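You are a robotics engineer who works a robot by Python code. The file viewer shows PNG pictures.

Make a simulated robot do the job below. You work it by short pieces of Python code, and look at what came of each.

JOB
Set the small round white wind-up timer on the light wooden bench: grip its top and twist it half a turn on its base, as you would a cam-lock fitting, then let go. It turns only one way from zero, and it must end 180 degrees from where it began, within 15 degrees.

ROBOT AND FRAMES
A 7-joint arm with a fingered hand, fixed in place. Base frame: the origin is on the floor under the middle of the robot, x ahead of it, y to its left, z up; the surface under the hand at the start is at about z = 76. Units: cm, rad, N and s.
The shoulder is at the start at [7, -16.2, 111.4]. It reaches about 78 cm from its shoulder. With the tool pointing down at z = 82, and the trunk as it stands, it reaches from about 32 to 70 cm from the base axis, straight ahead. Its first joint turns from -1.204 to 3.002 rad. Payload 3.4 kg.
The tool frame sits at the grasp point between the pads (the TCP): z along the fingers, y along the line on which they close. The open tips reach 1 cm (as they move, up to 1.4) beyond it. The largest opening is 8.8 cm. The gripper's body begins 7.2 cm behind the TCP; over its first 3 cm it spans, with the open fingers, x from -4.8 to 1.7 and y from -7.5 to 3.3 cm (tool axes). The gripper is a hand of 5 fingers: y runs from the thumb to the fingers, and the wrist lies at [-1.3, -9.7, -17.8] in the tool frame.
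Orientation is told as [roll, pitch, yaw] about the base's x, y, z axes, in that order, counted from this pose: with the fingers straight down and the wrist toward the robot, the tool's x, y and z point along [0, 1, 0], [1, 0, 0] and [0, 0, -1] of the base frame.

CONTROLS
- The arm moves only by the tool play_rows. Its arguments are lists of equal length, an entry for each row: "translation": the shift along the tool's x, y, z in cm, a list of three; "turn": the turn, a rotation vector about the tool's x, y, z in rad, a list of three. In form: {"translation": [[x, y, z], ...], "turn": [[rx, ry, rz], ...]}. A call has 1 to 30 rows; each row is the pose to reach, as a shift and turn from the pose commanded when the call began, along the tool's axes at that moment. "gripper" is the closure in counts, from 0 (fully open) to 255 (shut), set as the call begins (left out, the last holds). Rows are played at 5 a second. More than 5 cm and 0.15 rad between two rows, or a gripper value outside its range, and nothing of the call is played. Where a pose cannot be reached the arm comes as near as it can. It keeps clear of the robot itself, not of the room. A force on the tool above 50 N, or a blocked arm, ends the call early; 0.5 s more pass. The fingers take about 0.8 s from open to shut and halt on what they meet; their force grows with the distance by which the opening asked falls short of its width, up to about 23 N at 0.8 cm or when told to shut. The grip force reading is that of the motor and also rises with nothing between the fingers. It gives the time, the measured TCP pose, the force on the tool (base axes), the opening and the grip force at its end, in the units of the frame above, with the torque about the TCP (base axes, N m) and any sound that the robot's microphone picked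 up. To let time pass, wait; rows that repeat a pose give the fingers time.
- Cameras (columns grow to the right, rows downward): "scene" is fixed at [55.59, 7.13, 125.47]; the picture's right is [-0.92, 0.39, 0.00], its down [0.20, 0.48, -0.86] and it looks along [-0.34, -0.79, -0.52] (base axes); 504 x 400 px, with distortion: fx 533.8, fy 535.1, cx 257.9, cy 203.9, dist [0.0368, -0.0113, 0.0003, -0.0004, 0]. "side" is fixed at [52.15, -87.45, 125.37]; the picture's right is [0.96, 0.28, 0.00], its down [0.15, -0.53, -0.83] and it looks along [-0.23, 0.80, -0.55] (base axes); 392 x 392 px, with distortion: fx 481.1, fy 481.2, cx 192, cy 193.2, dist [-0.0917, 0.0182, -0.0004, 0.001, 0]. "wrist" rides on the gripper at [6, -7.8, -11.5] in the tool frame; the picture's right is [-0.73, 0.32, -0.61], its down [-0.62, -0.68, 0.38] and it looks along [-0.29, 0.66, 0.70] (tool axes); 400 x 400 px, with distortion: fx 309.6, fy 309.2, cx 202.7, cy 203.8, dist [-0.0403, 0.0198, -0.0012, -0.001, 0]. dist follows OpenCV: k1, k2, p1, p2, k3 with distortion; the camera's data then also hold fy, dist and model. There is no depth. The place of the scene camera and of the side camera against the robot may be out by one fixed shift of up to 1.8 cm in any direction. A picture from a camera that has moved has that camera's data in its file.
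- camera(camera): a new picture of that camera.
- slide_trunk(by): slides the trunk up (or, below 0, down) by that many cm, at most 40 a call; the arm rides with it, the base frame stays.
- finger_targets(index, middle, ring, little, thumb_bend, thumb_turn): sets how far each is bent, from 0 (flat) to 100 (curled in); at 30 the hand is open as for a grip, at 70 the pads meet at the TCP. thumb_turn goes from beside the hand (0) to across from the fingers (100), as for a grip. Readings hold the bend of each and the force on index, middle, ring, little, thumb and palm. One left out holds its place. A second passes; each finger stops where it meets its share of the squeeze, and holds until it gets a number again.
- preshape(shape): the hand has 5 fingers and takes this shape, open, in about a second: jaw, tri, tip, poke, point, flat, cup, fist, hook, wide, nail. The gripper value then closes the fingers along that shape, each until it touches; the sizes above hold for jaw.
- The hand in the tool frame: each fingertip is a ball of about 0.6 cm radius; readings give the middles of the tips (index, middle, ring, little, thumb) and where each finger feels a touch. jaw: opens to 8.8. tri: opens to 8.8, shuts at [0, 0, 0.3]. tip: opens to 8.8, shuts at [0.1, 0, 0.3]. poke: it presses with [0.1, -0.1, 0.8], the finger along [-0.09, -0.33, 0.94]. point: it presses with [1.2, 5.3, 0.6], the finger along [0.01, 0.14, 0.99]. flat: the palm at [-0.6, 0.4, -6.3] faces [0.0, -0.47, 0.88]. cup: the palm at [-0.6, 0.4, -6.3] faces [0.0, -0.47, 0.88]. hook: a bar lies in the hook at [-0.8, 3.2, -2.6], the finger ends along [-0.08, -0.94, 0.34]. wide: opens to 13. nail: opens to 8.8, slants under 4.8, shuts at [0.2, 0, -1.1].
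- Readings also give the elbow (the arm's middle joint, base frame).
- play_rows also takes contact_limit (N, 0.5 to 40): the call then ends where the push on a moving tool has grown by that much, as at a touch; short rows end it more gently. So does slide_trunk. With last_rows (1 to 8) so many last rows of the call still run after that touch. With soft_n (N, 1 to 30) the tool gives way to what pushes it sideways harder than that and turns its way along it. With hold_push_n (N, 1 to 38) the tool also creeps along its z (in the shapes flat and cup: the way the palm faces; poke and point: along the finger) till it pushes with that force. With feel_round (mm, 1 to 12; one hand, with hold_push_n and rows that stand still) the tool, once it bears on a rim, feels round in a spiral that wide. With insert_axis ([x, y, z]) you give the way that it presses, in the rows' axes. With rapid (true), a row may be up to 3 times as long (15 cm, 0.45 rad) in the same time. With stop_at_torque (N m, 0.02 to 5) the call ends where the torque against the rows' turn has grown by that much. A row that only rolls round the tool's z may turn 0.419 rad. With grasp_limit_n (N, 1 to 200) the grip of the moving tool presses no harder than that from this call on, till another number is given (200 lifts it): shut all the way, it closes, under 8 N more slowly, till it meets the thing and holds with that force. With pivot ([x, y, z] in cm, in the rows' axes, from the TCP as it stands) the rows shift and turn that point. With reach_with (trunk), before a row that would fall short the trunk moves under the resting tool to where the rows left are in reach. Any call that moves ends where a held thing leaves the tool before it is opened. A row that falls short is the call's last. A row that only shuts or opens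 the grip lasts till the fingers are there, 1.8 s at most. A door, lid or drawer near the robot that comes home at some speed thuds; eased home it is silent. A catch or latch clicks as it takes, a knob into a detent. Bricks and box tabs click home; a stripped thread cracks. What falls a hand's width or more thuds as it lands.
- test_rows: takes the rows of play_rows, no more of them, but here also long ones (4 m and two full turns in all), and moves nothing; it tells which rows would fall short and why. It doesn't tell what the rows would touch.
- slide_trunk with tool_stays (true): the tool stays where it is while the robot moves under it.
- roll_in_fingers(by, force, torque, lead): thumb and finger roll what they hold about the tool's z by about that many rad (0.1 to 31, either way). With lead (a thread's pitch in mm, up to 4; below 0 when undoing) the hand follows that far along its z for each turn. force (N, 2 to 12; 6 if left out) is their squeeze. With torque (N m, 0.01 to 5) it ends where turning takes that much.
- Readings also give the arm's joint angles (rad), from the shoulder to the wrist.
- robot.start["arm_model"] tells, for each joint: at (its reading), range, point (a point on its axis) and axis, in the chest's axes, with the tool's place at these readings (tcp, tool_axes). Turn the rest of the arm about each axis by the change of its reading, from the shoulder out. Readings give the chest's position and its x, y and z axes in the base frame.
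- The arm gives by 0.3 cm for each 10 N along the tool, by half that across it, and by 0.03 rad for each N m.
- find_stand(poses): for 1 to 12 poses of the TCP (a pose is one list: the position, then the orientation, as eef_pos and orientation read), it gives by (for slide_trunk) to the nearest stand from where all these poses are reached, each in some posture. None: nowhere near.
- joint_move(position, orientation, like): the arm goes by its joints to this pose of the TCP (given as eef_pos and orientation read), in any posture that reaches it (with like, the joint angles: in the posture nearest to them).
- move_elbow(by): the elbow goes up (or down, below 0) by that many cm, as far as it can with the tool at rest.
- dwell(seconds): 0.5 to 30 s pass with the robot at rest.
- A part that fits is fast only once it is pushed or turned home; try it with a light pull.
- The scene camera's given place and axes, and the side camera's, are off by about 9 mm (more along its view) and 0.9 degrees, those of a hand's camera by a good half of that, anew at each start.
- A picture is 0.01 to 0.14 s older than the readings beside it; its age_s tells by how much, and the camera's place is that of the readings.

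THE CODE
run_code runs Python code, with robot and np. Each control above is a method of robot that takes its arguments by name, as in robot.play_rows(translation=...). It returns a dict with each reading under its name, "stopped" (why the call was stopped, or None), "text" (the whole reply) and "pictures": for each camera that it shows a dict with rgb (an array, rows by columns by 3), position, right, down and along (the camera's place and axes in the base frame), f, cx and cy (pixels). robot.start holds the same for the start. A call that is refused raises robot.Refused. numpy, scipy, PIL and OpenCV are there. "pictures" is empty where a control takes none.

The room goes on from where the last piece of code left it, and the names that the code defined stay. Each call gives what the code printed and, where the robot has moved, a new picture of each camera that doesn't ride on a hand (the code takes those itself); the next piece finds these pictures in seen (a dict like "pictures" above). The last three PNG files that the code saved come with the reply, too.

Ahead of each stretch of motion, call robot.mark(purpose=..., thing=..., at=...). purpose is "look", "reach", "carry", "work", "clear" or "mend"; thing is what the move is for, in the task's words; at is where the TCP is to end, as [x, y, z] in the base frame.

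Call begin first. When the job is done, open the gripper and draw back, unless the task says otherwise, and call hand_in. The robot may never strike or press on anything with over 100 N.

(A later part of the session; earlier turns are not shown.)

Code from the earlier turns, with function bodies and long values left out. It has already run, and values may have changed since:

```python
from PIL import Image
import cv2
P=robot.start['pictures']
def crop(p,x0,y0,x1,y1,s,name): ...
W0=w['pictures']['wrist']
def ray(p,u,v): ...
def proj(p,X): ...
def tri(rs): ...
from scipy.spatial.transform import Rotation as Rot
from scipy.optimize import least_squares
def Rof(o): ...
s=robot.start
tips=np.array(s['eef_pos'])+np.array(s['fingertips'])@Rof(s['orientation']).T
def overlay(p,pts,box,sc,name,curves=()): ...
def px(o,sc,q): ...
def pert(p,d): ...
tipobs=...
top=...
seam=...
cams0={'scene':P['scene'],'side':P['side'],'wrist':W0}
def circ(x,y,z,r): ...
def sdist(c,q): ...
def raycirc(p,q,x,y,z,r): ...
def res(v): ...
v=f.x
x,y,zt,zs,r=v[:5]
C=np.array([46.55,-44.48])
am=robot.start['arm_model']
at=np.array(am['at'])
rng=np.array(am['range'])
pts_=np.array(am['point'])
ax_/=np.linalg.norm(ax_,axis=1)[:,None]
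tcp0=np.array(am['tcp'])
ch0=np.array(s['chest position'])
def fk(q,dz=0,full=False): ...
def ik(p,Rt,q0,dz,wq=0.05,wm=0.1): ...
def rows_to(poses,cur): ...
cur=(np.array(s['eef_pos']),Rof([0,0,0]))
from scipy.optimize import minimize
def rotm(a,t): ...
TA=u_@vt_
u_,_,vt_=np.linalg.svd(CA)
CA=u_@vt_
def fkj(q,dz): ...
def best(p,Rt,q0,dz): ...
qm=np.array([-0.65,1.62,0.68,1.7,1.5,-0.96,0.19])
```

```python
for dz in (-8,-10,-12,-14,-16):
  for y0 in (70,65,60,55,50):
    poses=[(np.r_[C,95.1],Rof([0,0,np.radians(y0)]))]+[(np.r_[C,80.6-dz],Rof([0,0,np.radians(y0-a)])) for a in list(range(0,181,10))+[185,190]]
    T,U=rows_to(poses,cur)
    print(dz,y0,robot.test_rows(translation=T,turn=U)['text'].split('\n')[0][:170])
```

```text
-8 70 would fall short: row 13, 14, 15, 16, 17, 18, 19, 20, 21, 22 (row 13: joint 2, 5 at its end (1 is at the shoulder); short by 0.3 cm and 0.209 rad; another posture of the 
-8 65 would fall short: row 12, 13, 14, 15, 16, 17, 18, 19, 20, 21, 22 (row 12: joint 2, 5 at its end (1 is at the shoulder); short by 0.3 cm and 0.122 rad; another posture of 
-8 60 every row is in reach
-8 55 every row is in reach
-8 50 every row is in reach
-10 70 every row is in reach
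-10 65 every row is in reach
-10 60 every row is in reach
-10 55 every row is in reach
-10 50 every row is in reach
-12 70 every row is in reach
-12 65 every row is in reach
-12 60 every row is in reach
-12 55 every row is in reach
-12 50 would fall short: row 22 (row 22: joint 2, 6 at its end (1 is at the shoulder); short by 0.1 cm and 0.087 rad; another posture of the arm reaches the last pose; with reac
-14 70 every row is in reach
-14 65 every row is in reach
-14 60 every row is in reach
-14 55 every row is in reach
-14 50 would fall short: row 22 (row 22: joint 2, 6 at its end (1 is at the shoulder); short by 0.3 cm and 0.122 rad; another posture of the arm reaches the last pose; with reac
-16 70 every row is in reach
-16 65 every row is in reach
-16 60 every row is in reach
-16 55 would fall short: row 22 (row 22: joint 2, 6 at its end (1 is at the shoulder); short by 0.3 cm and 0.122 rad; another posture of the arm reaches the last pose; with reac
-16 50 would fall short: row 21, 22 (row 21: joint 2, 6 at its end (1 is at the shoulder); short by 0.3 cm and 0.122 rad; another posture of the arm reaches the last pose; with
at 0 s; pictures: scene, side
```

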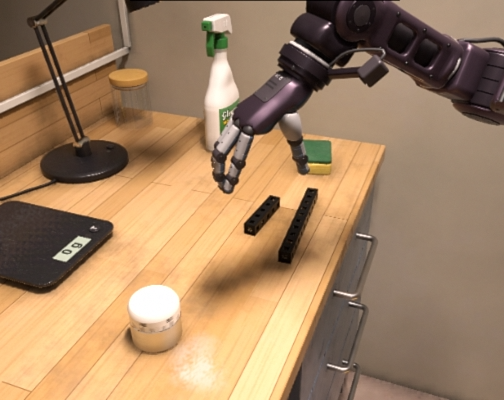

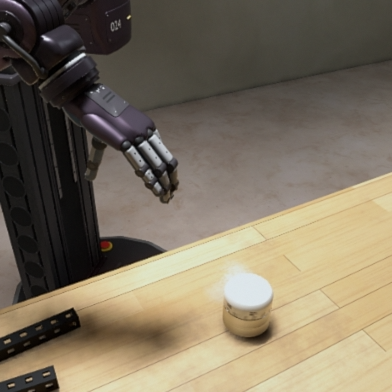

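```python
def show(r):
    print(r['text'])
def ease(n): 
    t=np.arange(1,n+1)/n; return 0.5*(t+ (3*t**2-2*t**3))
Y0=np.radians(62)
robot.mark(purpose='reach',thing='top of the white wind-up timer',at=[C[0],C[1],81.1])
r=robot.preshape(shape='tri');show(r)
p0=np.array(r['eef_pos']);cur=(p0,Rof(r['orientation']))
pg=np.r_[C,96.0]
poses=[(p0+(pg-p0)*e,Rof([0,0,Y0*e])) for e in ease(10)]
T,U=rows_to(poses,cur)
t=robot.test_rows(translation=T,turn=U);print(t['text'])
if 'every row' in t['text']:
    r=robot.play_rows(translation=T,turn=U);show(r)
    W1=robot.camera(camera='wrist')['pictures']['wrist'];r1_=r
    if r['stopped'] is None:
        r=robot.slide_trunk(by=-11.5);show(r)
        W2=robot.camera(camera='wrist')['pictures']['wrist'];r2_=r
        Image.fromarray(W1['rgb']).resize((800,800),Image.BICUBIC).save('a.png')
        Image.fromarray(W2['rgb']).resize((800,800),Image.BICUBIC).save('b.png')
```

```text
t: 0.9
eef_pos: [31.66, -44.7, 95.11]
orientation: [-0.001, -0.001, 0.001]
ft_force: [0.3, 0.2, 1.0]
moment: [0.03, 0.02, 0.04]
width: 8.64
gripper_force: 0.1
shape: tri
bend: [31.0, 30.0, 92.0, 92.0, 30.0, 97.0]
finger forces: [0.0, 0.0, 0.1, 0.1, 0.0, 0.0]
fingertips: [[0.75, 4.94, 0.25], [-0.7, 5.02, 0.26], [-2.14, -0.72, -4.19], [-3.1, -0.66, -4.62], [-0.01, -5.0, 0.08]]
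joint angles: [-0.766, 1.049, 1.194, 2.119, 1.377, -1.41, 0.056]
elbow: [-1.03, -44.13, 101.07]
trunk travel left (down, up): [-60.0, 34.0]
chest position: [-0.12, -0.32, 111.36]
chest axes: [[1.0, 0.0, 0.0005], [0.0, 1.0, 0.0025], [-0.0005, -0.0025, 1.0]]
every row is in reach
fingertips at the last pose, as now bent (base frame): [[48.4, -39.6, 95.8], [49.7, -40.2, 95.7], [48.2, -45.9, 100.2], [49.1, -46.3, 100.7], [44.4, -48.7, 96.0]]
t: 3.5
eef_pos: [46.77, -44.45, 95.91]
orientation: [0.005, 0.004, 1.084]
ft_force: [0.2, 0.1, 0.9]
moment: [0.0, -0.02, 0.0]
width: 8.64
gripper_force: 0.0
shape: tri
bend: [31.0, 30.0, 95.0, 96.0, 30.0, 97.0]
finger forces: [0.0, 0.1, 0.0, 0.0, 0.0, 0.0]
fingertips: [[0.75, 4.94, 0.25], [-0.7, 5.02, 0.26], [-2.11, -0.58, -4.55], [-3.06, -0.77, -5.19], [-0.01, -5.0, 0.08]]
joint angles: [-0.99, 1.93, 0.754, 1.072, 2.513, -1.319, -1.452]
elbow: [18.76, -44.44, 116.29]
joints allow a turn about the tool's z of: [3.316, -0.175]
trunk travel left (down, up): [-60.0, 34.0]
chest position: [0.0, -0.29, 111.13]
chest axes: [[1.0, 0.0, -0.0005], [0.0, 1.0, 0.0027], [0.0005, -0.0027, 1.0]]
t: 5.5
eef_pos: [46.59, -44.27, 84.48]
orientation: [0.002, 0.003, 1.082]
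ft_force: [-0.3, 0.5, -0.1]
moment: [-0.01, 0.03, -0.03]
width: 8.64
gripper_force: 0.1
shape: tri
bend: [31.0, 30.0, 95.0, 96.0, 30.0, 97.0]
finger forces: [0.1, 0.0, 0.0, 0.0, 0.1, 0.0]
fingertips: [[0.75, 4.94, 0.25], [-0.7, 5.02, 0.26], [-2.11, -0.58, -4.55], [-3.06, -0.77, -5.19], [-0.01, -5.0, 0.08]]
joint angles: [-0.958, 1.937, 0.707, 1.079, 2.534, -1.307, -1.456]
elbow: [18.77, -44.33, 105.07]
trunk travel left (down, up): [-48.5, 45.5]
chest position: [-0.02, -0.32, 99.8]
chest axes: [[1.0, 0.0, -0.0004], [0.0, 1.0, 0.0025], [0.0004, -0.0025, 1.0]]
at 6 s; pictures: scene, side, a.png, b.png
```

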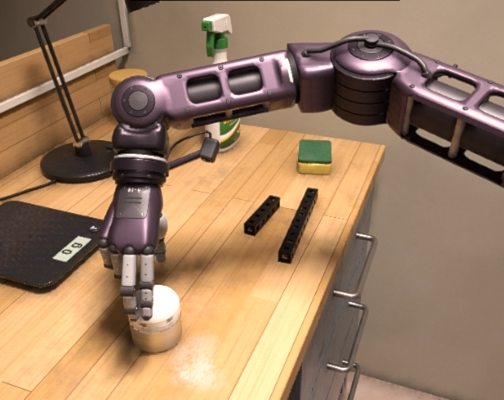

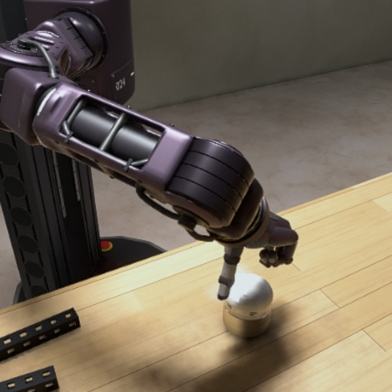

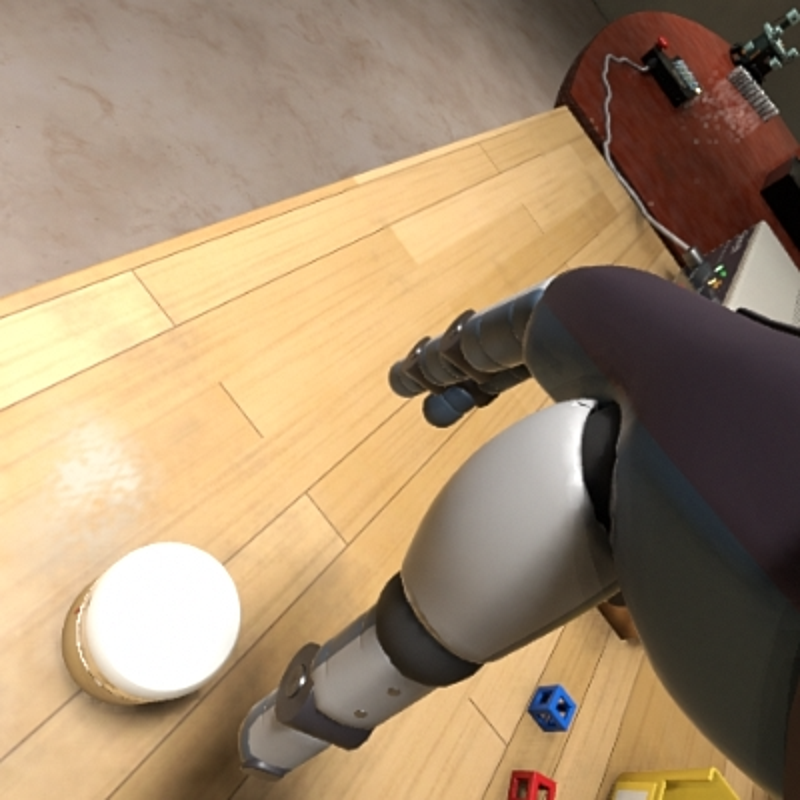

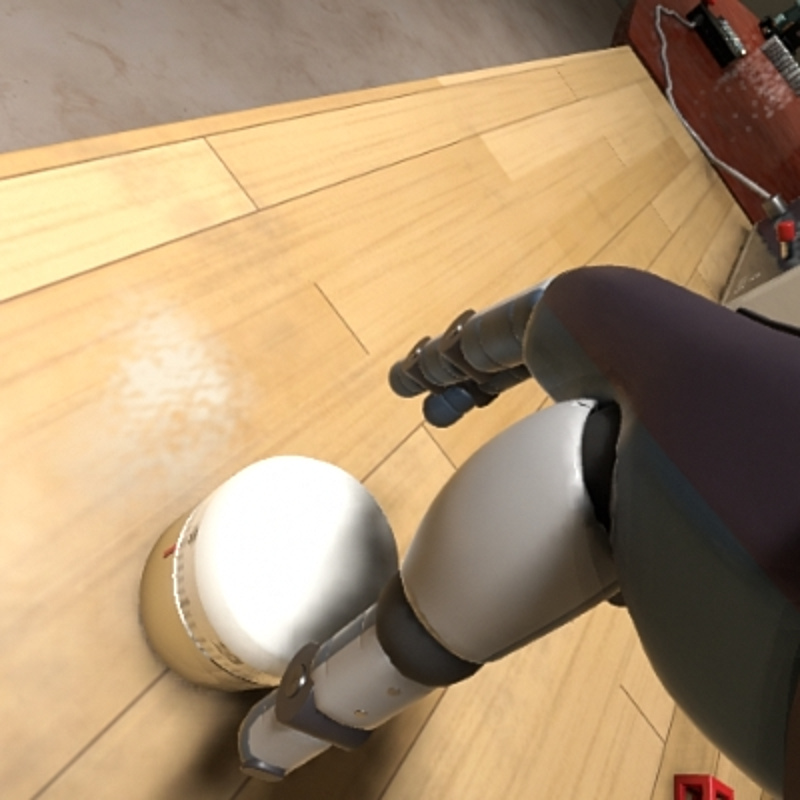

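```python
print(W1['position'],W2['position'],W1['age_s'],W2['age_s'])
W2b=robot.camera(camera='wrist')['pictures']['wrist']
print(W2b['position'])
cw=v[17:23]
cs=[circ(x,y,zt-.25,r-.1) if False else circ(v[0],v[1],v[2]-.25,v[4]-.1),circ(v[0],v[1],v[3],v[4]),circ(v[0],v[1],76,v[4])]
overlay(pert(W1,cw),[],(20,260,130,370),8,'a.png',cs)
overlay(pert(W2b,cw),[],(60,215,210,365),6,'b.png',cs)
crop(W2b,60,215,210,365,6,'c.png')
```

```text
[ 37.84 -48.56 107.35] [ 37.73 -48.4   96.02] 0.079 0.085
[ 37.73 -48.4   96.02]
at 6 s; pictures: a.png, b.png, c.png
```

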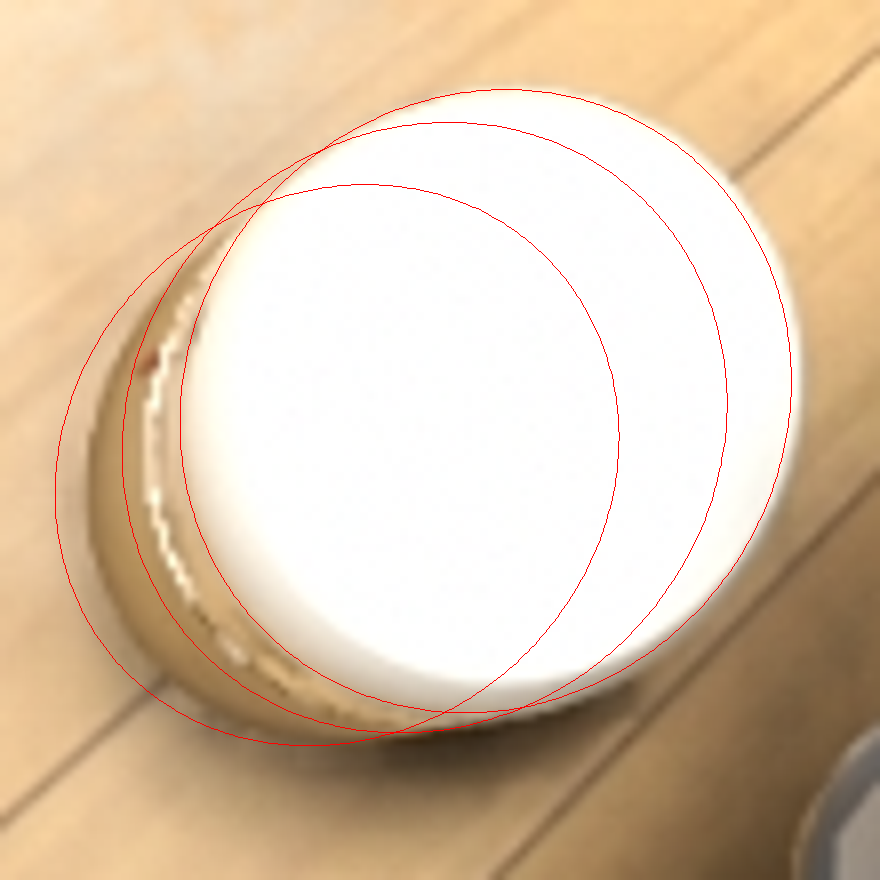

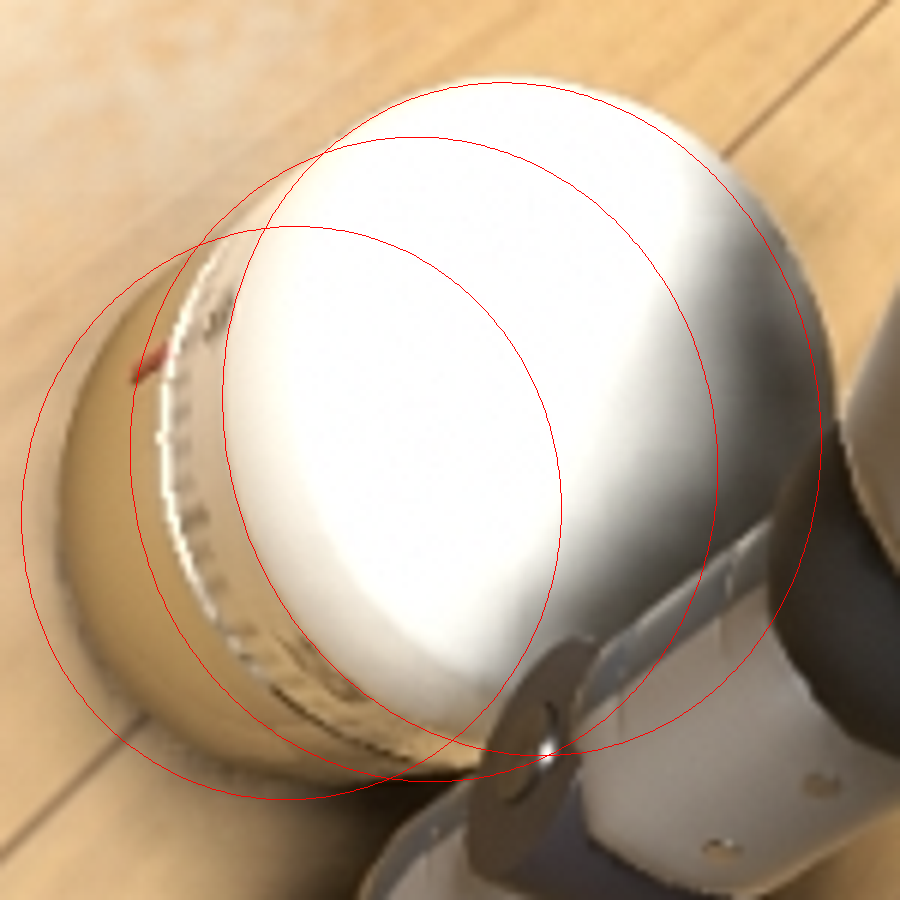

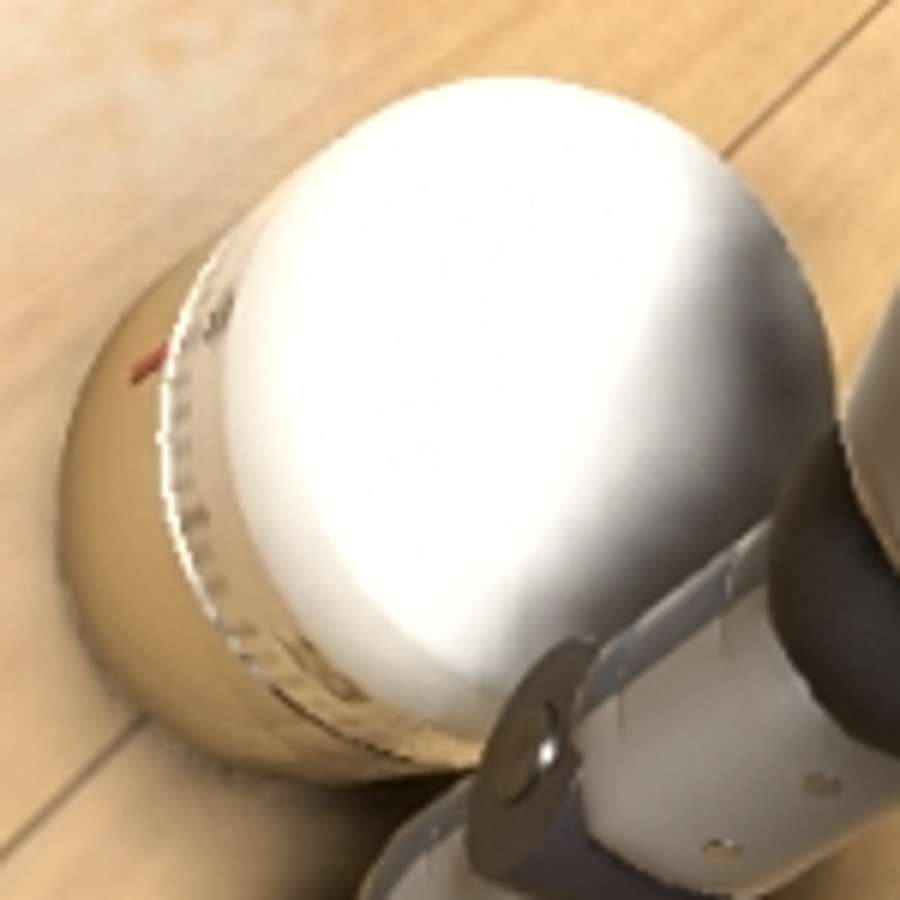

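```python
wv={'W0':W0,'W1':W1,'W2':W2b}
topw={'W0':top['wrist'],
 'W1':[px((20,260),8,q) for q in [(330,146),(420,98),(510,87),(620,107),(720,170),(785,265),(804,380),(780,500),(720,600),(620,682)]],
 'W2':[px((60,215),6,q) for q in [(370,118),(440,85),(510,75),(600,90),(680,126),(750,188),(805,275),(833,370)]]}
seamw={'W0':seam['wrist'],
 'W1':[px((20,260),8,q) for q in [(185,295),(152,385),(146,460),(160,540),(190,600),(240,660),(285,695)]],
 'W2':[px((60,215),6,q) for q in [(212,255),(175,335),(160,430),(172,525),(210,615),(270,690),(330,733),(400,760)]]}
# plank junctions seen in several wrist pictures (800 px scale)
feat=[{'W1':(133,271),'W2':(205,138)},{'W1':(174,326),'W2':(258,210)},{'W1':(220,382),'W2':(315,283),'W0':(111,220)},{'W1':(263,437),'W2':(369,354),'W0':(181,230)},{'W1':(307,492),'W2':(424,424),'W0':(243,240)}]
def siltop(p,q,x,y,zt,r,fr):
    # distance of the ray to the torus of the rounded edge
    o,d=ray(p,*q);c=circ(x,y,zt-fr,r-fr)-o
    dd=np.linalg.norm(np.cross(c,d),axis=1);i=dd.argmin()
    X=o+d*(zt-fr-o[2])/d[2];sg=1 if np.hypot(X[0]-x,X[1]-y)>r-fr else -1
    return (sg*dd[i]-fr)*p['f']/np.linalg.norm(c[i])
def res2(v):
    x,y,zt,zs,r,ztab=v[:6];out=[(ztab-76)/0.5];fr=0.5
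    for i,k in enumerate(cams0):
        d=v[6+6*i:12+6*i];p=pert(cams0[k],d)
        sp=(0.45,0.006) if k=='wrist' else (1.0,0.010)
        out+=list(d[:3]/sp[0])+list(d[3:]/sp[1])
        for j,q in tipobs[k]: out+=list((proj(p,tips[j])[0]-q)/(3 if k=='wrist' else 1.5))
        if k!='wrist':
            for q in top[k]: out.append(siltop(p,q,x,y,zt,r,fr)/0.7)
            for q in seam[k]: out.append(raycirc(p,q,x,y,zs,r)/0.7)
    pw={k:pert(wv[k],v[18:24]) for k in wv}
    for k,p in pw.items():
        for q in topw[k]: out.append(siltop(p,q,x,y,zt,r,fr)/0.7)
        for q in seamw[k]: out.append(raycirc(p,q,x,y,zs,r+0.03)/0.7)
    for n,ft in enumerate(feat):
        for k,q in ft.items():
            out+=list((proj(pw[k],np.r_[v[24+2*n:26+2*n],ztab])[0]-(np.array(q)/2-.5))/1.0)
    return np.array(out)
f0=[]
for ft in feat:
    o,d=ray(W2b,*(np.array(ft['W2'])/2));f0+=list((o+d*(76-o[2])/d[2])[:2])
f2=least_squares(res2,np.r_[v[:5],76,v[5:],f0],loss='soft_l1')
np.set_printoptions(precision=3)
v2=f2.x;print(v2[:24],f2.cost,np.sqrt(np.diag(np.linalg.inv(f2.jac.T@f2.jac)))[:6]);print(f2.fun.round(1))
cw=v2[18:24]
def unwrap(p,c,r,z0=77.5,z1=82,sc=36):
    az=np.radians(np.arange(0,360,0.3));zz=np.arange(z1,z0,-1/sc)
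    A,Z=np.meshgrid(az,zz);X=np.stack([c[0]+r*np.cos(A),c[1]+r*np.sin(A),Z],-1)
    uv=proj(p,X.reshape(-1,3)).reshape(*A.shape,2).astype(np.float32)
    im=cv2.remap(p['rgb'].astype(np.uint8),uv[...,0],uv[...,1],cv2.INTER_CUBIC)
    n=np.stack([np.cos(A),np.sin(A),0*A],-1);vis=((p['position']-X)*n).sum(-1)>0
    im[~vis]=0
    for a in range(0,360,30):
        cv2.line(im,(int(a/0.3),im.shape[0]-12),(int(a/0.3),im.shape[0]),(0,255,255),1);cv2.putText(im,str(a),(int(a/0.3)+2,im.shape[0]-3),0,0.4,(0,255,255))
    return im
cS=v2[6:12];cD=v2[12:18]
U0=np.vstack([unwrap(p,v2[:2],v2[4]) for p in (pert(P['scene'],cS),pert(P['side'],cD),pert(W0,cw),pert(W2b,cw))])
Image.fromarray(U0).save('a.png')
cs=[circ(v2[0],v2[1],v2[2]-.2,v2[4]-.1),circ(v2[0],v2[1],v2[3],v2[4]),circ(v2[0],v2[1],v2[5],v2[4])]
overlay(pert(W2b,cw),[],(60,215,210,365),6,'b.png',cs)
```

```text
[ 46.627 -44.373  81.864  79.504   3.067  76.08    0.357  -0.341   1.707   0.002   0.004   0.007  -0.778   0.711   0.222  -0.003   0.003  -0.009
   0.785  -0.057  -0.178   0.006   0.      0.002] 15.347930043476634 [0.099 0.077 0.149 0.172 0.026 0.182]
[ 0.2  0.4 -0.3  1.7  0.2  0.4  0.7  0.3  0.3  0.3  0.1 -0.7  0.1  0.8  0.9 -0.2 -0.7  0.4  1.  -0.1 -0.2  0.1  0.7  0.3 -0.8  0.7  0.2 -0.3  0.3
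 -0.9 -1.2  0.5 -0.7  0.4  0.1 -0.9 -0.3  0.3  0.6  0.7  0.4 -0.3 -0.2  0.6  0.3  0.   0.3  0.2  0.5  1.7 -0.1 -0.4  1.   0.1  0.4  0.6  0.9  0.2
  0.1  0.3  0.9  1.9 -2.2  0.9 -0.4 -0.8 -0.6  0.1  0.4 -0.1 -0.3  0.3 -0.5  0.3 -0.1 -0.6 -0.4 -0.2  0.6  0.9  0.  -0.4 -0.3  0.  -0.4 -0.4 -0.1
  0.6 -0.  -0.  -0.1 -0.  -0.2 -0.   0.3  0.3  0.3 -0.  -0.6 -0.1  0.   0.1  0.1 -0.1 -0.4 -0.4 -0.5 -0.5 -0.2  0.   0.3 -0.4 -0.4  0.3  0.3 -0.1
 -0.1  0.1  0.1 -0.3 -0.   0.1 -0.   0.2 -0.2 -0.1 -0.   0.1 -0.  -0.   0.  -0.1 -0.  -0.1  0.4 -0.1 -0.5]
at 6 s; pictures: a.png, b.png
```

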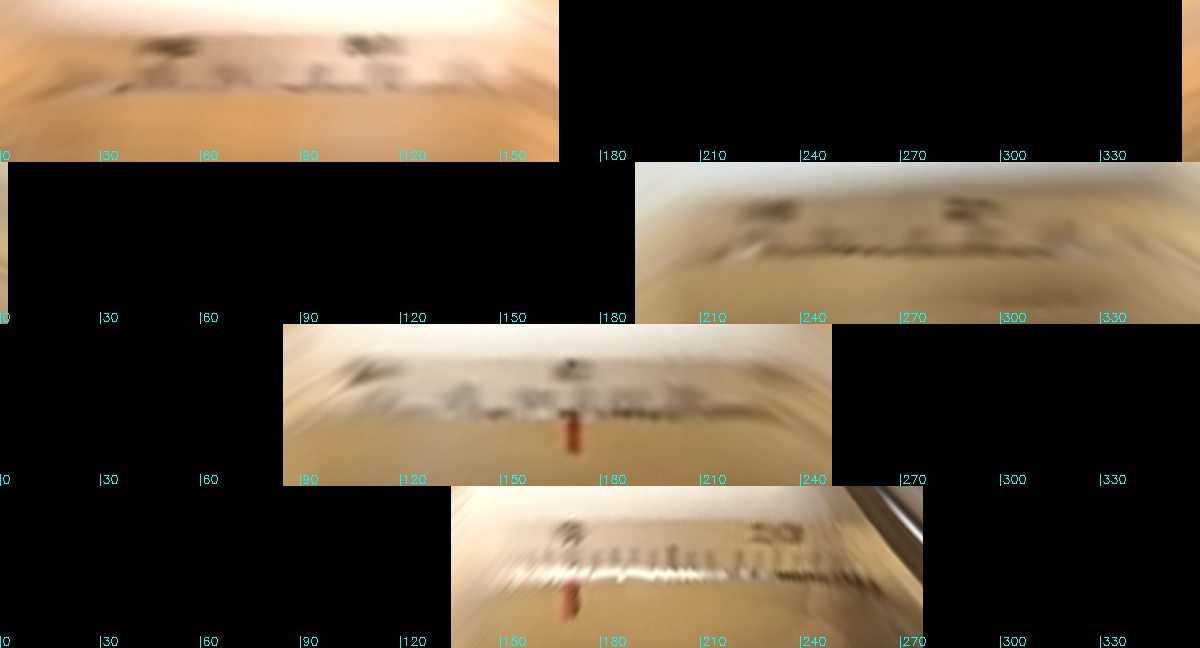

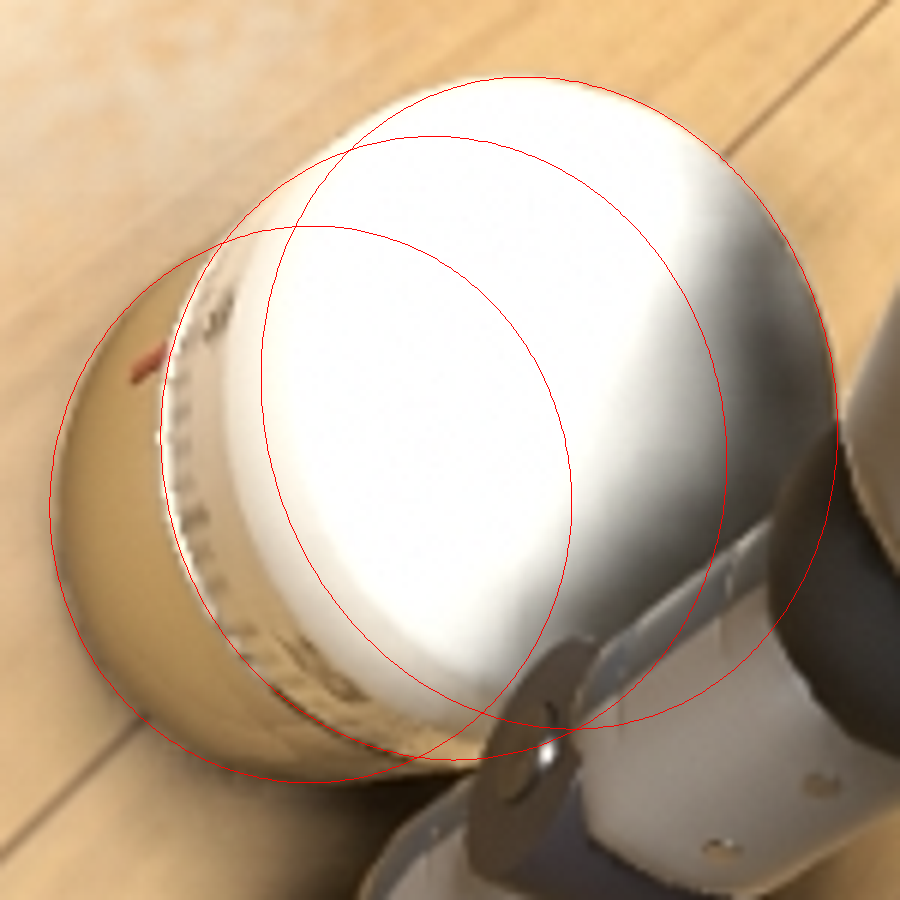

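```python
C=v2[:2].copy()
r=r2_
cur=(np.array(r['eef_pos']),Rof(r['orientation']))
goal=np.r_[C,81.0]
robot.mark(purpose='reach',thing='top of the white wind-up timer',at=goal.tolist())
poses=[(cur[0]+(goal-cur[0])*e,Rof([0,0,Y0])) for e in ease(4)]
T,U=rows_to(poses,cur)
r=robot.play_rows(translation=T,turn=U,gripper=20,contact_limit=8);show(r)
r3_=r
W3=robot.camera(camera='wrist')['pictures']['wrist']
tp=np.array(r['eef_pos'])+np.array(r['fingertips'])@Rof(r['orientation']).T
print(tp, np.hypot(*(tp[:,:2]-C).T))
ok=r['stopped'] is None and np.linalg.norm(np.array(r['eef_pos'])-goal)<0.3
if ok:
    r=robot.play_rows(translation=[[0,0,0]],turn=[[0,0,0]],gripper=255,grasp_limit_n=18);show(r)
    r4_=r
    tp=np.array(r['eef_pos'])+np.array(r['fingertips'])@Rof(r['orientation']).T
    print(tp, np.hypot(*(tp[:,:2]-C).T))
    W4=robot.camera(camera='wrist')['pictures']['wrist']
    Image.fromarray(W4['rgb']).resize((800,800),Image.BICUBIC).save('a.png')
```

```text
t: 8.0
eef_pos: [46.72, -44.25, 80.89]
orientation: [-0.002, -0.007, 1.084]
ft_force: [0.1, -0.8, -0.4]
moment: [-0.01, -0.01, 0.01]
width: 8.09
gripper_force: 0.2
shape: tri
bend: [32.0, 33.0, 95.0, 96.0, 34.0, 97.0]
finger forces: [0.1, 0.0, 0.0, 0.0, 0.0, 0.0]
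fingertips: [[0.69, 4.6, 0.32], [-0.68, 4.66, 0.37], [-2.11, -0.58, -4.55], [-2.95, -0.68, -5.12], [0.05, -4.68, 0.26]]
joint angles: [-1.056, 1.927, 0.714, 1.087, 2.574, -1.23, -1.524]
elbow: [18.96, -44.53, 103.88]
joints allow a turn about the tool's z of: [3.316, -0.175]
trunk travel left (down, up): [-48.5, 45.5]
chest position: [-0.02, -0.33, 99.81]
chest axes: [[1.0, 0.0, -0.0004], [0.0, 1.0, 0.0026], [0.0004, -0.0026, 1.0]]
[[ 48.264 -39.86   80.601]
 [ 49.503 -40.448  80.554]
 [ 48.291 -45.774  85.44 ]
 [ 48.983 -46.258  86.011]
 [ 44.488 -48.361  80.597]] [4.8   4.866 2.175 3.018 4.526]
t: 9.6
eef_pos: [46.73, -44.27, 80.89]
orientation: [-0.002, -0.004, 1.082]
ft_force: [-0.8, -0.3, -0.8]
mean force: [-0.03, 0.0, -0.12]
moment: [0.0, 0.03, -0.01]
width: 5.65
gripper_force: 18.1
shape: tri
bend: [45.0, 45.0, 95.0, 97.0, 44.0, 99.0]
finger forces: [2.4, 2.7, 0.1, 0.0, 5.8, 0.1]
fingertips: [[0.69, 3.31, 0.41], [-0.82, 3.43, 0.31], [-2.06, -0.6, -4.69], [-2.95, -0.68, -5.12], [-0.02, -3.64, 0.22]]
touch: [[0.78, 2.86, 0.43], [-0.68, 3.0, 0.34], -, -, [0.01, -3.1, 0.21]]
joint angles: [-1.056, 1.927, 0.714, 1.087, 2.574, -1.23, -1.524]
elbow: [18.96, -44.53, 103.88]
joints allow a turn about the tool's z of: [3.316, -0.175]
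trunk travel left (down, up): [-48.5, 45.5]
chest position: [-0.01, -0.34, 99.81]
chest axes: [[1.0, 0.0, -0.0004], [0.0, 1.0, 0.0027], [0.0004, -0.0027, 1.0]]
[[ 47.677 -41.023  80.492]
 [ 49.066 -41.626  80.595]
 [ 48.25  -45.779  85.582]
 [ 48.997 -46.269  86.013]
 [ 45.039 -47.493  80.655]] [3.511 3.673 2.148 3.035 3.501]
at 10 s; pictures: scene, side, a.png
```

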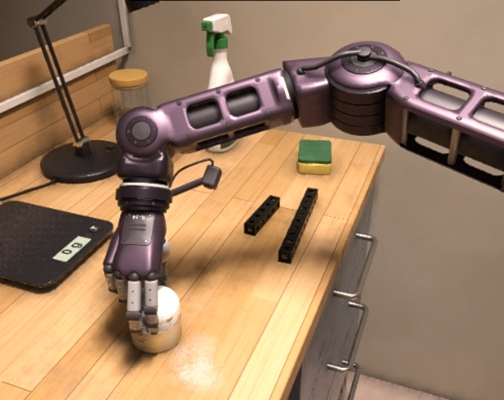

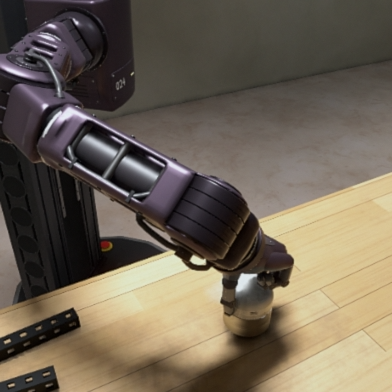

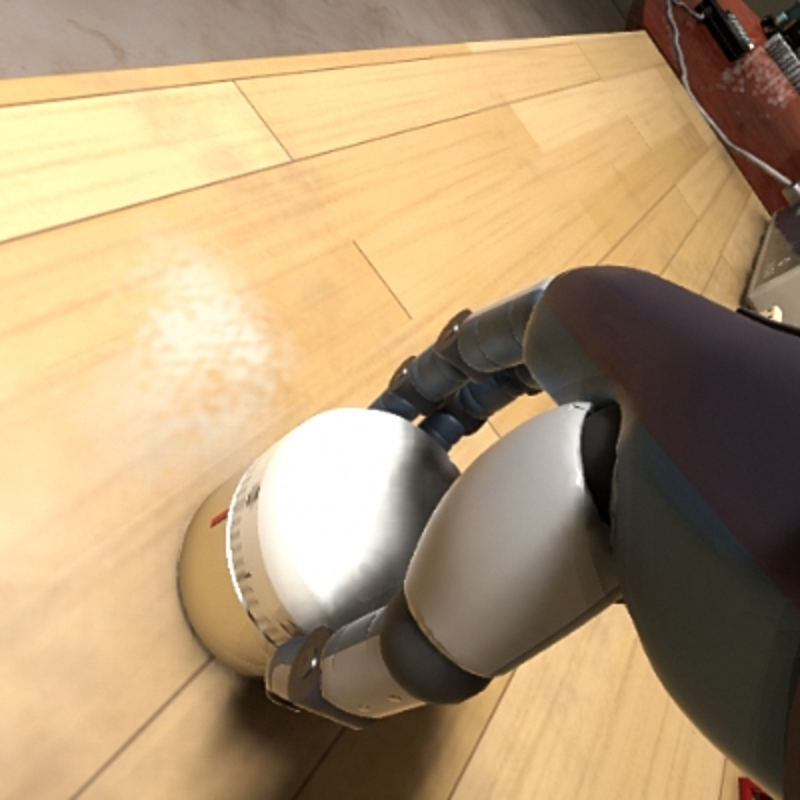

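```python
robot.mark(purpose='work',thing='twist the top of the timer half a turn clockwise',at=[C[0],C[1],80.9])
ang=np.radians([2,6,12,18,24,30])
r=robot.play_rows(translation=[[0,0,0]]*len(ang),turn=[[0,0,float(a)] for a in ang],pivot=[-0.1,-0.08,0],gripper=255,grasp_limit_n=200,hold_push_n=4,stop_at_torque=0.3);show(r)
r5_=r
W5=robot.camera(camera='wrist')['pictures']['wrist']
S5=robot.camera(camera='scene')['pictures']['scene']
Image.fromarray(W5['rgb']).resize((800,800),Image.BICUBIC).save('a.png')
Image.fromarray(np.vstack([unwrap(p,C,v2[4]) for p in (pert(W2b,cw),pert(W4,cw),pert(W5,cw),pert(S5,cS))])).save('b.png')
```

```text
t: 11.3
eef_pos: [46.69, -44.26, 80.86]
orientation: [-0.003, -0.003, 0.559]
ft_force: [-0.9, -0.9, 3.5]
moment: [-0.07, 0.04, 0.04]
width: 5.3
gripper_force: 22.9
shape: tri
bend: [46.0, 46.0, 100.0, 100.0, 48.0, 100.0]
finger forces: [10.6, 11.4, 0.0, 0.0, 22.7, 0.0]
fingertips: [[0.76, 3.26, 0.47], [-0.68, 3.26, 0.3], [-2.16, -0.4, -5.47], [-3.17, -0.57, -5.93], [-0.01, -3.4, 0.24]]
touch: [[0.68, 2.99, 0.41], [-0.7, 3.02, 0.36], -, -, [0.01, -3.12, 0.27]]
joint angles: [-0.752, 1.752, 0.548, 1.435, 2.19, -0.874, -0.808]
elbow: [13.6, -46.26, 103.0]
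joints allow a turn about the tool's z of: [2.793, -0.698]
trunk travel left (down, up): [-48.5, 45.5]
chest position: [0.02, -0.22, 99.63]
chest axes: [[1.0, 0.0, 0.0002], [0.0, 1.0, 0.0025], [-0.0002, -0.0025, 1.0]]
at 11 s; pictures: scene, side, a.png, b.png
```

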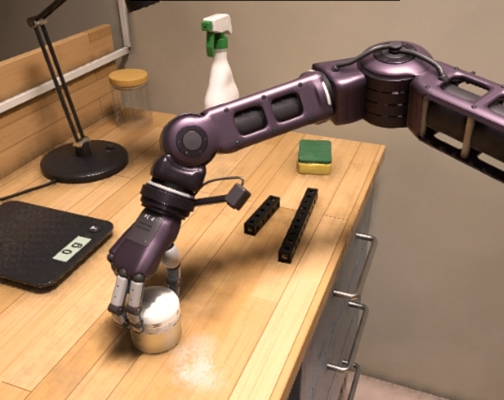

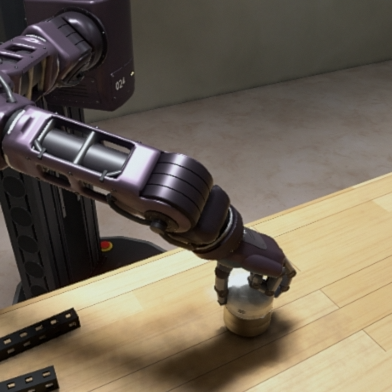

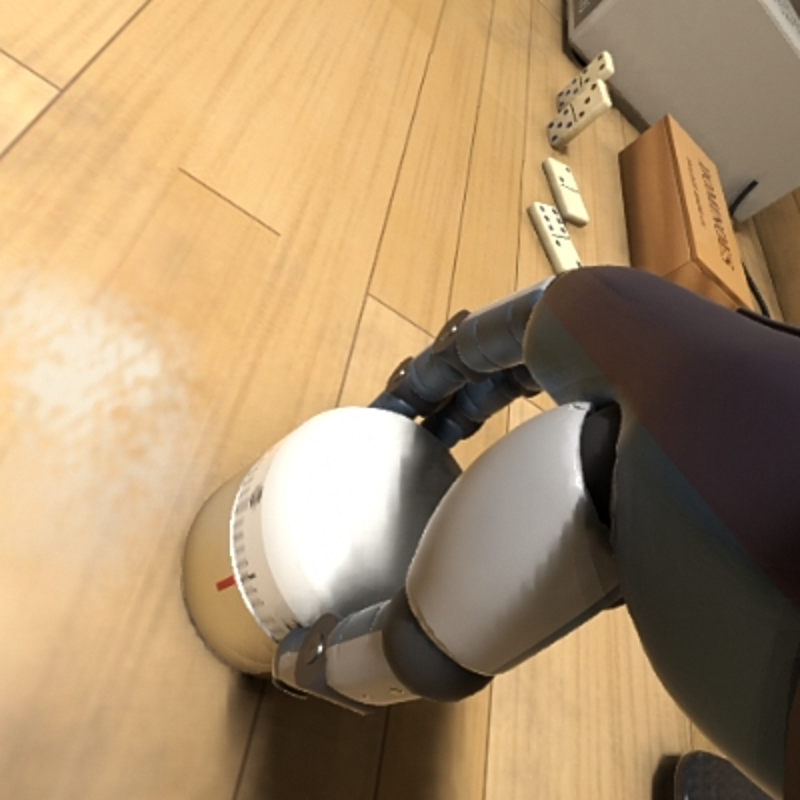

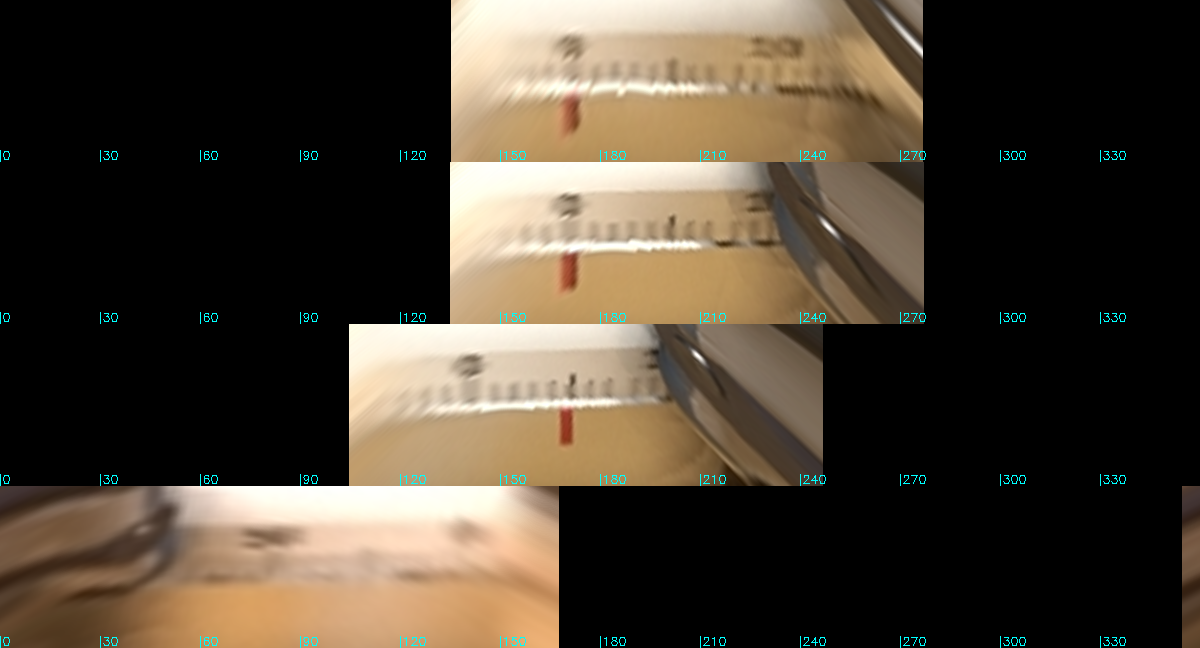

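```python
tot=np.radians(152)
wts=np.r_[0.4,0.75,np.ones(17),0.7,0.35];ang=np.cumsum(wts)/wts.sum()*tot
print(np.diff(np.r_[0,ang]).max())
T=[[0,0,0]]*len(ang);U=[[0,0,float(a)] for a in ang]
t=robot.test_rows(translation=T,turn=U);print(t['text'])
if 'every row' in t['text']:
    r=robot.play_rows(translation=T,turn=U,pivot=[-0.05,-0.06,0],hold_push_n=4,stop_at_torque=0.3);show(r)
    r6_=r
    W6=robot.camera(camera='wrist')['pictures']['wrist']
    S6=robot.camera(camera='scene')['pictures']['scene']
    D6=robot.camera(camera='side')['pictures']['side']
    Image.fromarray(W6['rgb']).resize((800,800),Image.BICUBIC).save('a.png')
    Image.fromarray(np.vstack([unwrap(p,C,v2[4]) for p in (pert(W4,cw),pert(W6,cw),pert(S6,cS),pert(D6,cD))])).save('b.png')
```

```text
0.13817189911621797
every row is in reach
fingertips at the last pose, as now bent (base frame): [[45.8, -47.4, 80.2], [44.6, -46.8, 80.3], [45.2, -42.9, 86.1], [44.4, -42.3, 86.6], [48.5, -41.3, 80.4]]
t: 16.1
eef_pos: [46.75, -44.45, 80.75]
orientation: [0.006, -0.002, -2.094]
ft_force: [0.5, -1.0, 4.0]
moment: [-0.07, 0.02, 0.05]
width: 4.71
gripper_force: 22.4
shape: tri
bend: [46.0, 46.0, 100.0, 100.0, 54.0, 100.0]
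finger forces: [11.7, 12.8, 0.0, 0.0, 23.7, 0.1]
fingertips: [[0.79, 3.2, 0.37], [-0.68, 3.26, 0.3], [-2.16, -0.4, -5.47], [-3.14, -0.51, -5.97], [-0.09, -3.42, 0.22]]
touch: [[0.68, 2.94, 0.33], [-0.66, 3.0, 0.26], -, -, [-0.13, -3.13, 0.18]]
joint angles: [-0.934, 2.41, 0.318, 1.4, 1.778, -1.433, 2.424]
elbow: [27.59, -36.08, 111.62]
joints allow a turn about the tool's z of: [0.175, -1.92]
trunk travel left (down, up): [-48.5, 45.5]
chest position: [0.06, -0.1, 99.66]
chest axes: [[1.0, -0.0001, -0.0004], [0.0001, 1.0, 0.0019], [0.0004, -0.0019, 1.0]]
at 16 s; pictures: scene, side, a.png, b.png
```

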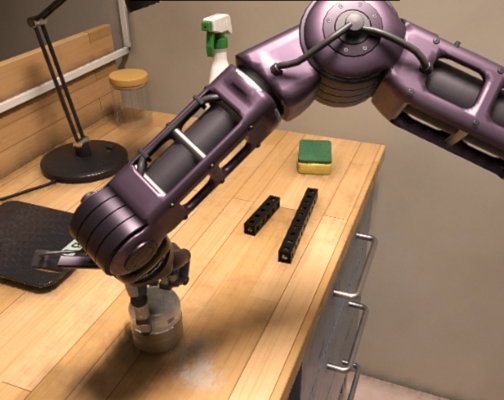

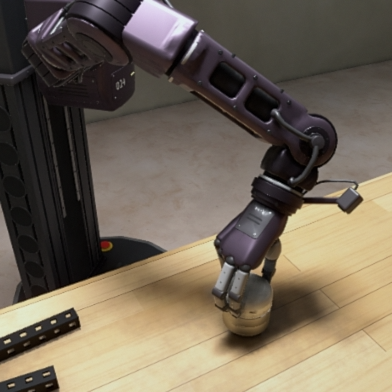

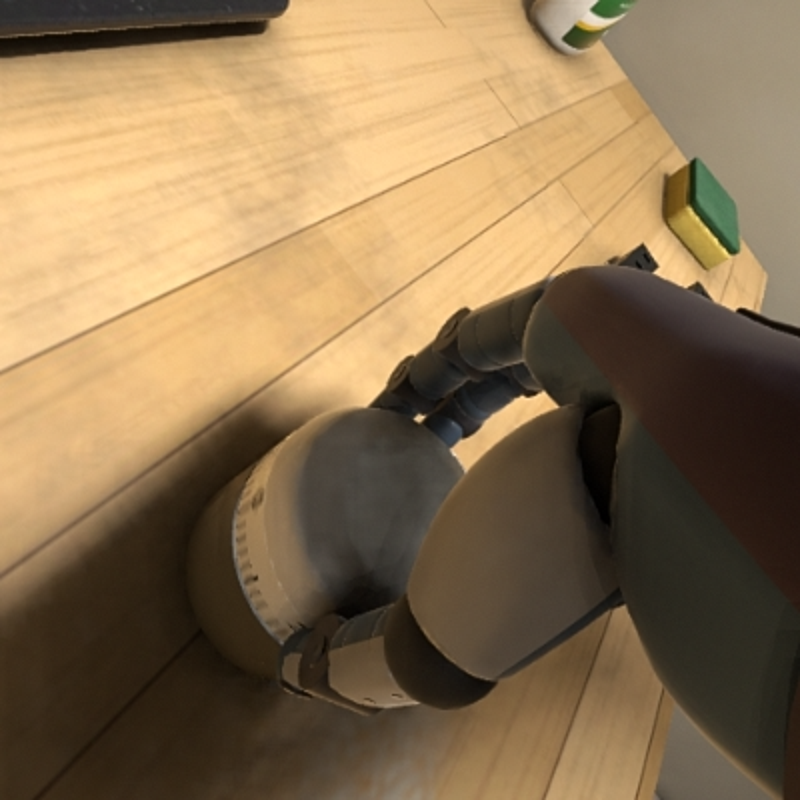

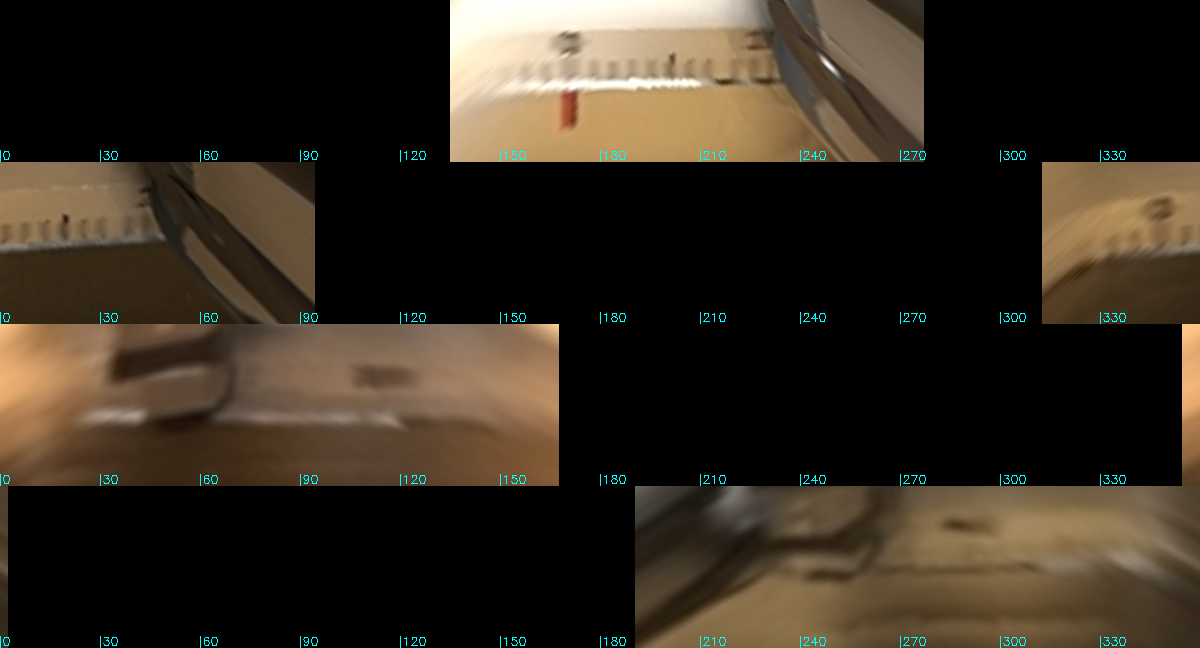

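```python
r=r6_
cur=(np.array(r['eef_pos']),Rof(r['orientation']));yc=r['orientation'][2]
def camat(p,Rt):
    q=dict(W6);Rc=cur[1]
    q['position']=p+Rt@Rc.T@(W6['position']-cur[0])
    for k in('right','down','along'): q[k]=Rt@Rc.T@W6[k]
    return pert(q,cw)
mark=np.r_[C+3.07*np.array([np.cos(np.radians(171)),np.sin(np.radians(171))]),79.1]
def plan(g,yaw,n=15):
    t=np.arange(1,n+1)/n
    sm=lambda u:(lambda u:3*u**2-2*u**3)(np.clip(u,0,1))
    ez=1-(1-t)**2.2; exy=sm((t-0.25)/0.75); ey=0.5*(t+sm(t))
    poses=[cur]+[(np.r_[cur[0][:2]+(g[:2]-cur[0][:2])*b,cur[0][2]+(g[2]-cur[0][2])*a],Rof([0,0,yc+(yaw-yc)*c])) for a,b,c in zip(ez,exy,ey)]
    return poses
for g,yaw in (([38,-44.5,92],-30),([37,-44.5,91],-20),([38,-42,92],-40),([39,-42,92],-50),([38,-40,92],-60),([36,-44.5,93],-10)):
    g=np.array(g,float);poses=plan(g,np.radians(yaw));T,U=rows_to(poses,cur)
    cam=camat(*poses[-1])
    print(g,yaw,proj(cam,np.array([mark,np.r_[C,81.8]])).round().tolist(),np.degrees(np.arctan2(*(cam['position'][:2]-C)[::-1])).round(),robot.test_rows(translation=T,turn=U)['text'].split('\n')[0][:200])
```

```text
[ 38.  -44.5  92. ] -30 [[88.0, 238.0], [108.0, 195.0]] 146.0 every row is in reach
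[ 37.  -44.5  91. ] -20 [[106.0, 226.0], [132.0, 185.0]] 153.0 every row is in reach
[ 38. -42.  92.] -40 [[105.0, 238.0], [119.0, 194.0]] 133.0 every row is in reach
[ 39. -42.  92.] -50 [[97.0, 247.0], [104.0, 201.0]] 125.0 every row is in reach
[ 38. -40.  92.] -60 [[102.0, 227.0], [104.0, 183.0]] 119.0 every row is in reach
[ 36.  -44.5  93. ] -10 [[114.0, 228.0], [141.0, 194.0]] 159.0 every row is in reach
at 16 s; pictures: scene, side
```

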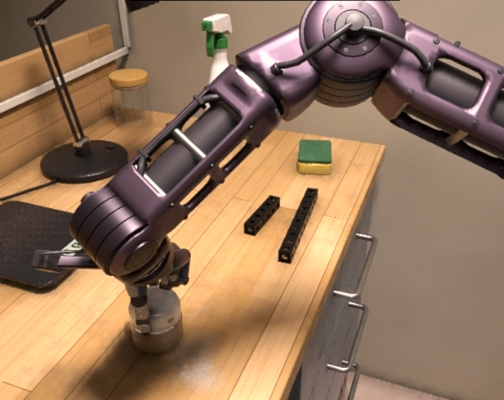

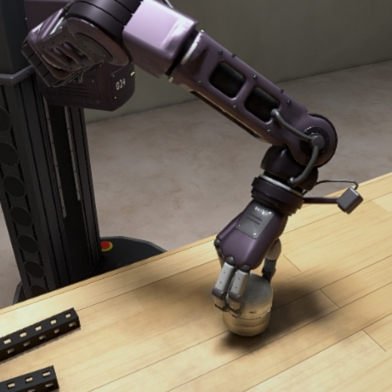

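```python
g=np.array([37,-44.5,91.])
robot.mark(purpose='clear',thing='let go of the timer and draw back',at=g.tolist())
r=robot.play_rows(translation=[[0,0,0]],turn=[[0,0,0]],gripper=0);show(r)
if r['width']>8 and max(r['finger forces'])<0.6:
    cur=(np.array(r['eef_pos']),Rof(r['orientation']));yc=r['orientation'][2]
    poses=plan(g,np.radians(-25))[1:];T,U=rows_to(poses,cur)
    r=robot.play_rows(translation=T,turn=U);show(r)
    W7=robot.camera(camera='wrist')['pictures']['wrist']
    S7=robot.camera(camera='scene')['pictures']['scene']
    D7=robot.camera(camera='side')['pictures']['side']
    Image.fromarray(W7['rgb']).resize((800,800),Image.BICUBIC).save('a.png')
    Image.fromarray(np.vstack([unwrap(p,C,v2[4]) for p in (pert(W0,cw),pert(W7,cw),pert(P['scene'],cS),pert(S7,cS),pert(P['side'],cD),pert(D7,cD))])).save('b.png')
    u,vv=proj(pert(W7,cw),np.r_[C,79.5])[0].astype(int)
    crop(W7,u-55,vv-55,u+55,vv+55,8,'c.png')
```

```text
t: 18.0
eef_pos: [46.8, -44.48, 80.71]
orientation: [0.006, -0.002, -2.094]
ft_force: [-0.4, -0.9, -0.7]
mean force: [-0.1, -0.31, -0.06]
moment: [-0.05, 0.04, 0.03]
width: 8.19
gripper_force: 0.0
shape: tri
bend: [30.0, 30.0, 96.0, 97.0, 36.0, 98.0]
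finger forces: [0.1, 0.0, 0.0, 0.0, 0.1, 0.0]
fingertips: [[0.71, 5.04, 0.18], [-0.71, 4.99, 0.33], [-2.2, -0.62, -4.65], [-3.09, -0.69, -5.34], [0.04, -5.01, 0.06]]
joint angles: [-0.934, 2.414, 0.314, 1.396, 1.784, -1.429, 2.421]
elbow: [27.59, -36.08, 111.62]
joints allow a turn about the tool's z of: [0.175, -1.92]
trunk travel left (down, up): [-48.3, 45.7]
chest position: [0.1, -0.12, 99.66]
chest axes: [[1.0, 0.0, -0.0008], [0.0, 1.0, 0.0022], [0.0008, -0.0022, 1.0]]
t: 22.1
eef_pos: [37.03, -44.41, 90.9]
orientation: [0.008, 0.0, -0.435]
ft_force: [0.7, -0.1, -0.3]
moment: [0.01, 0.01, -0.02]
width: 8.19
gripper_force: 0.1
shape: tri
bend: [30.0, 30.0, 95.0, 97.0, 36.0, 97.0]
finger forces: [0.0, 0.1, 0.1, 0.0, 0.0, 0.0]
fingertips: [[0.71, 5.04, 0.18], [-0.71, 4.99, 0.33], [-2.05, -0.53, -4.59], [-3.01, -0.74, -5.24], [0.04, -5.01, 0.06]]
joint angles: [0.506, 2.114, -0.583, 2.086, 1.506, -0.845, 0.846]
elbow: [2.02, -43.32, 113.92]
joints allow a turn about the tool's z of: [1.745, -1.745]
trunk travel left (down, up): [-48.3, 45.7]
chest position: [0.01, -0.22, 99.75]
chest axes: [[1.0, 0.0, 0.0002], [0.0, 1.0, 0.0024], [-0.0002, -0.0024, 1.0]]
at 22 s; pictures: scene, side, a.png, b.png, c.png
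```

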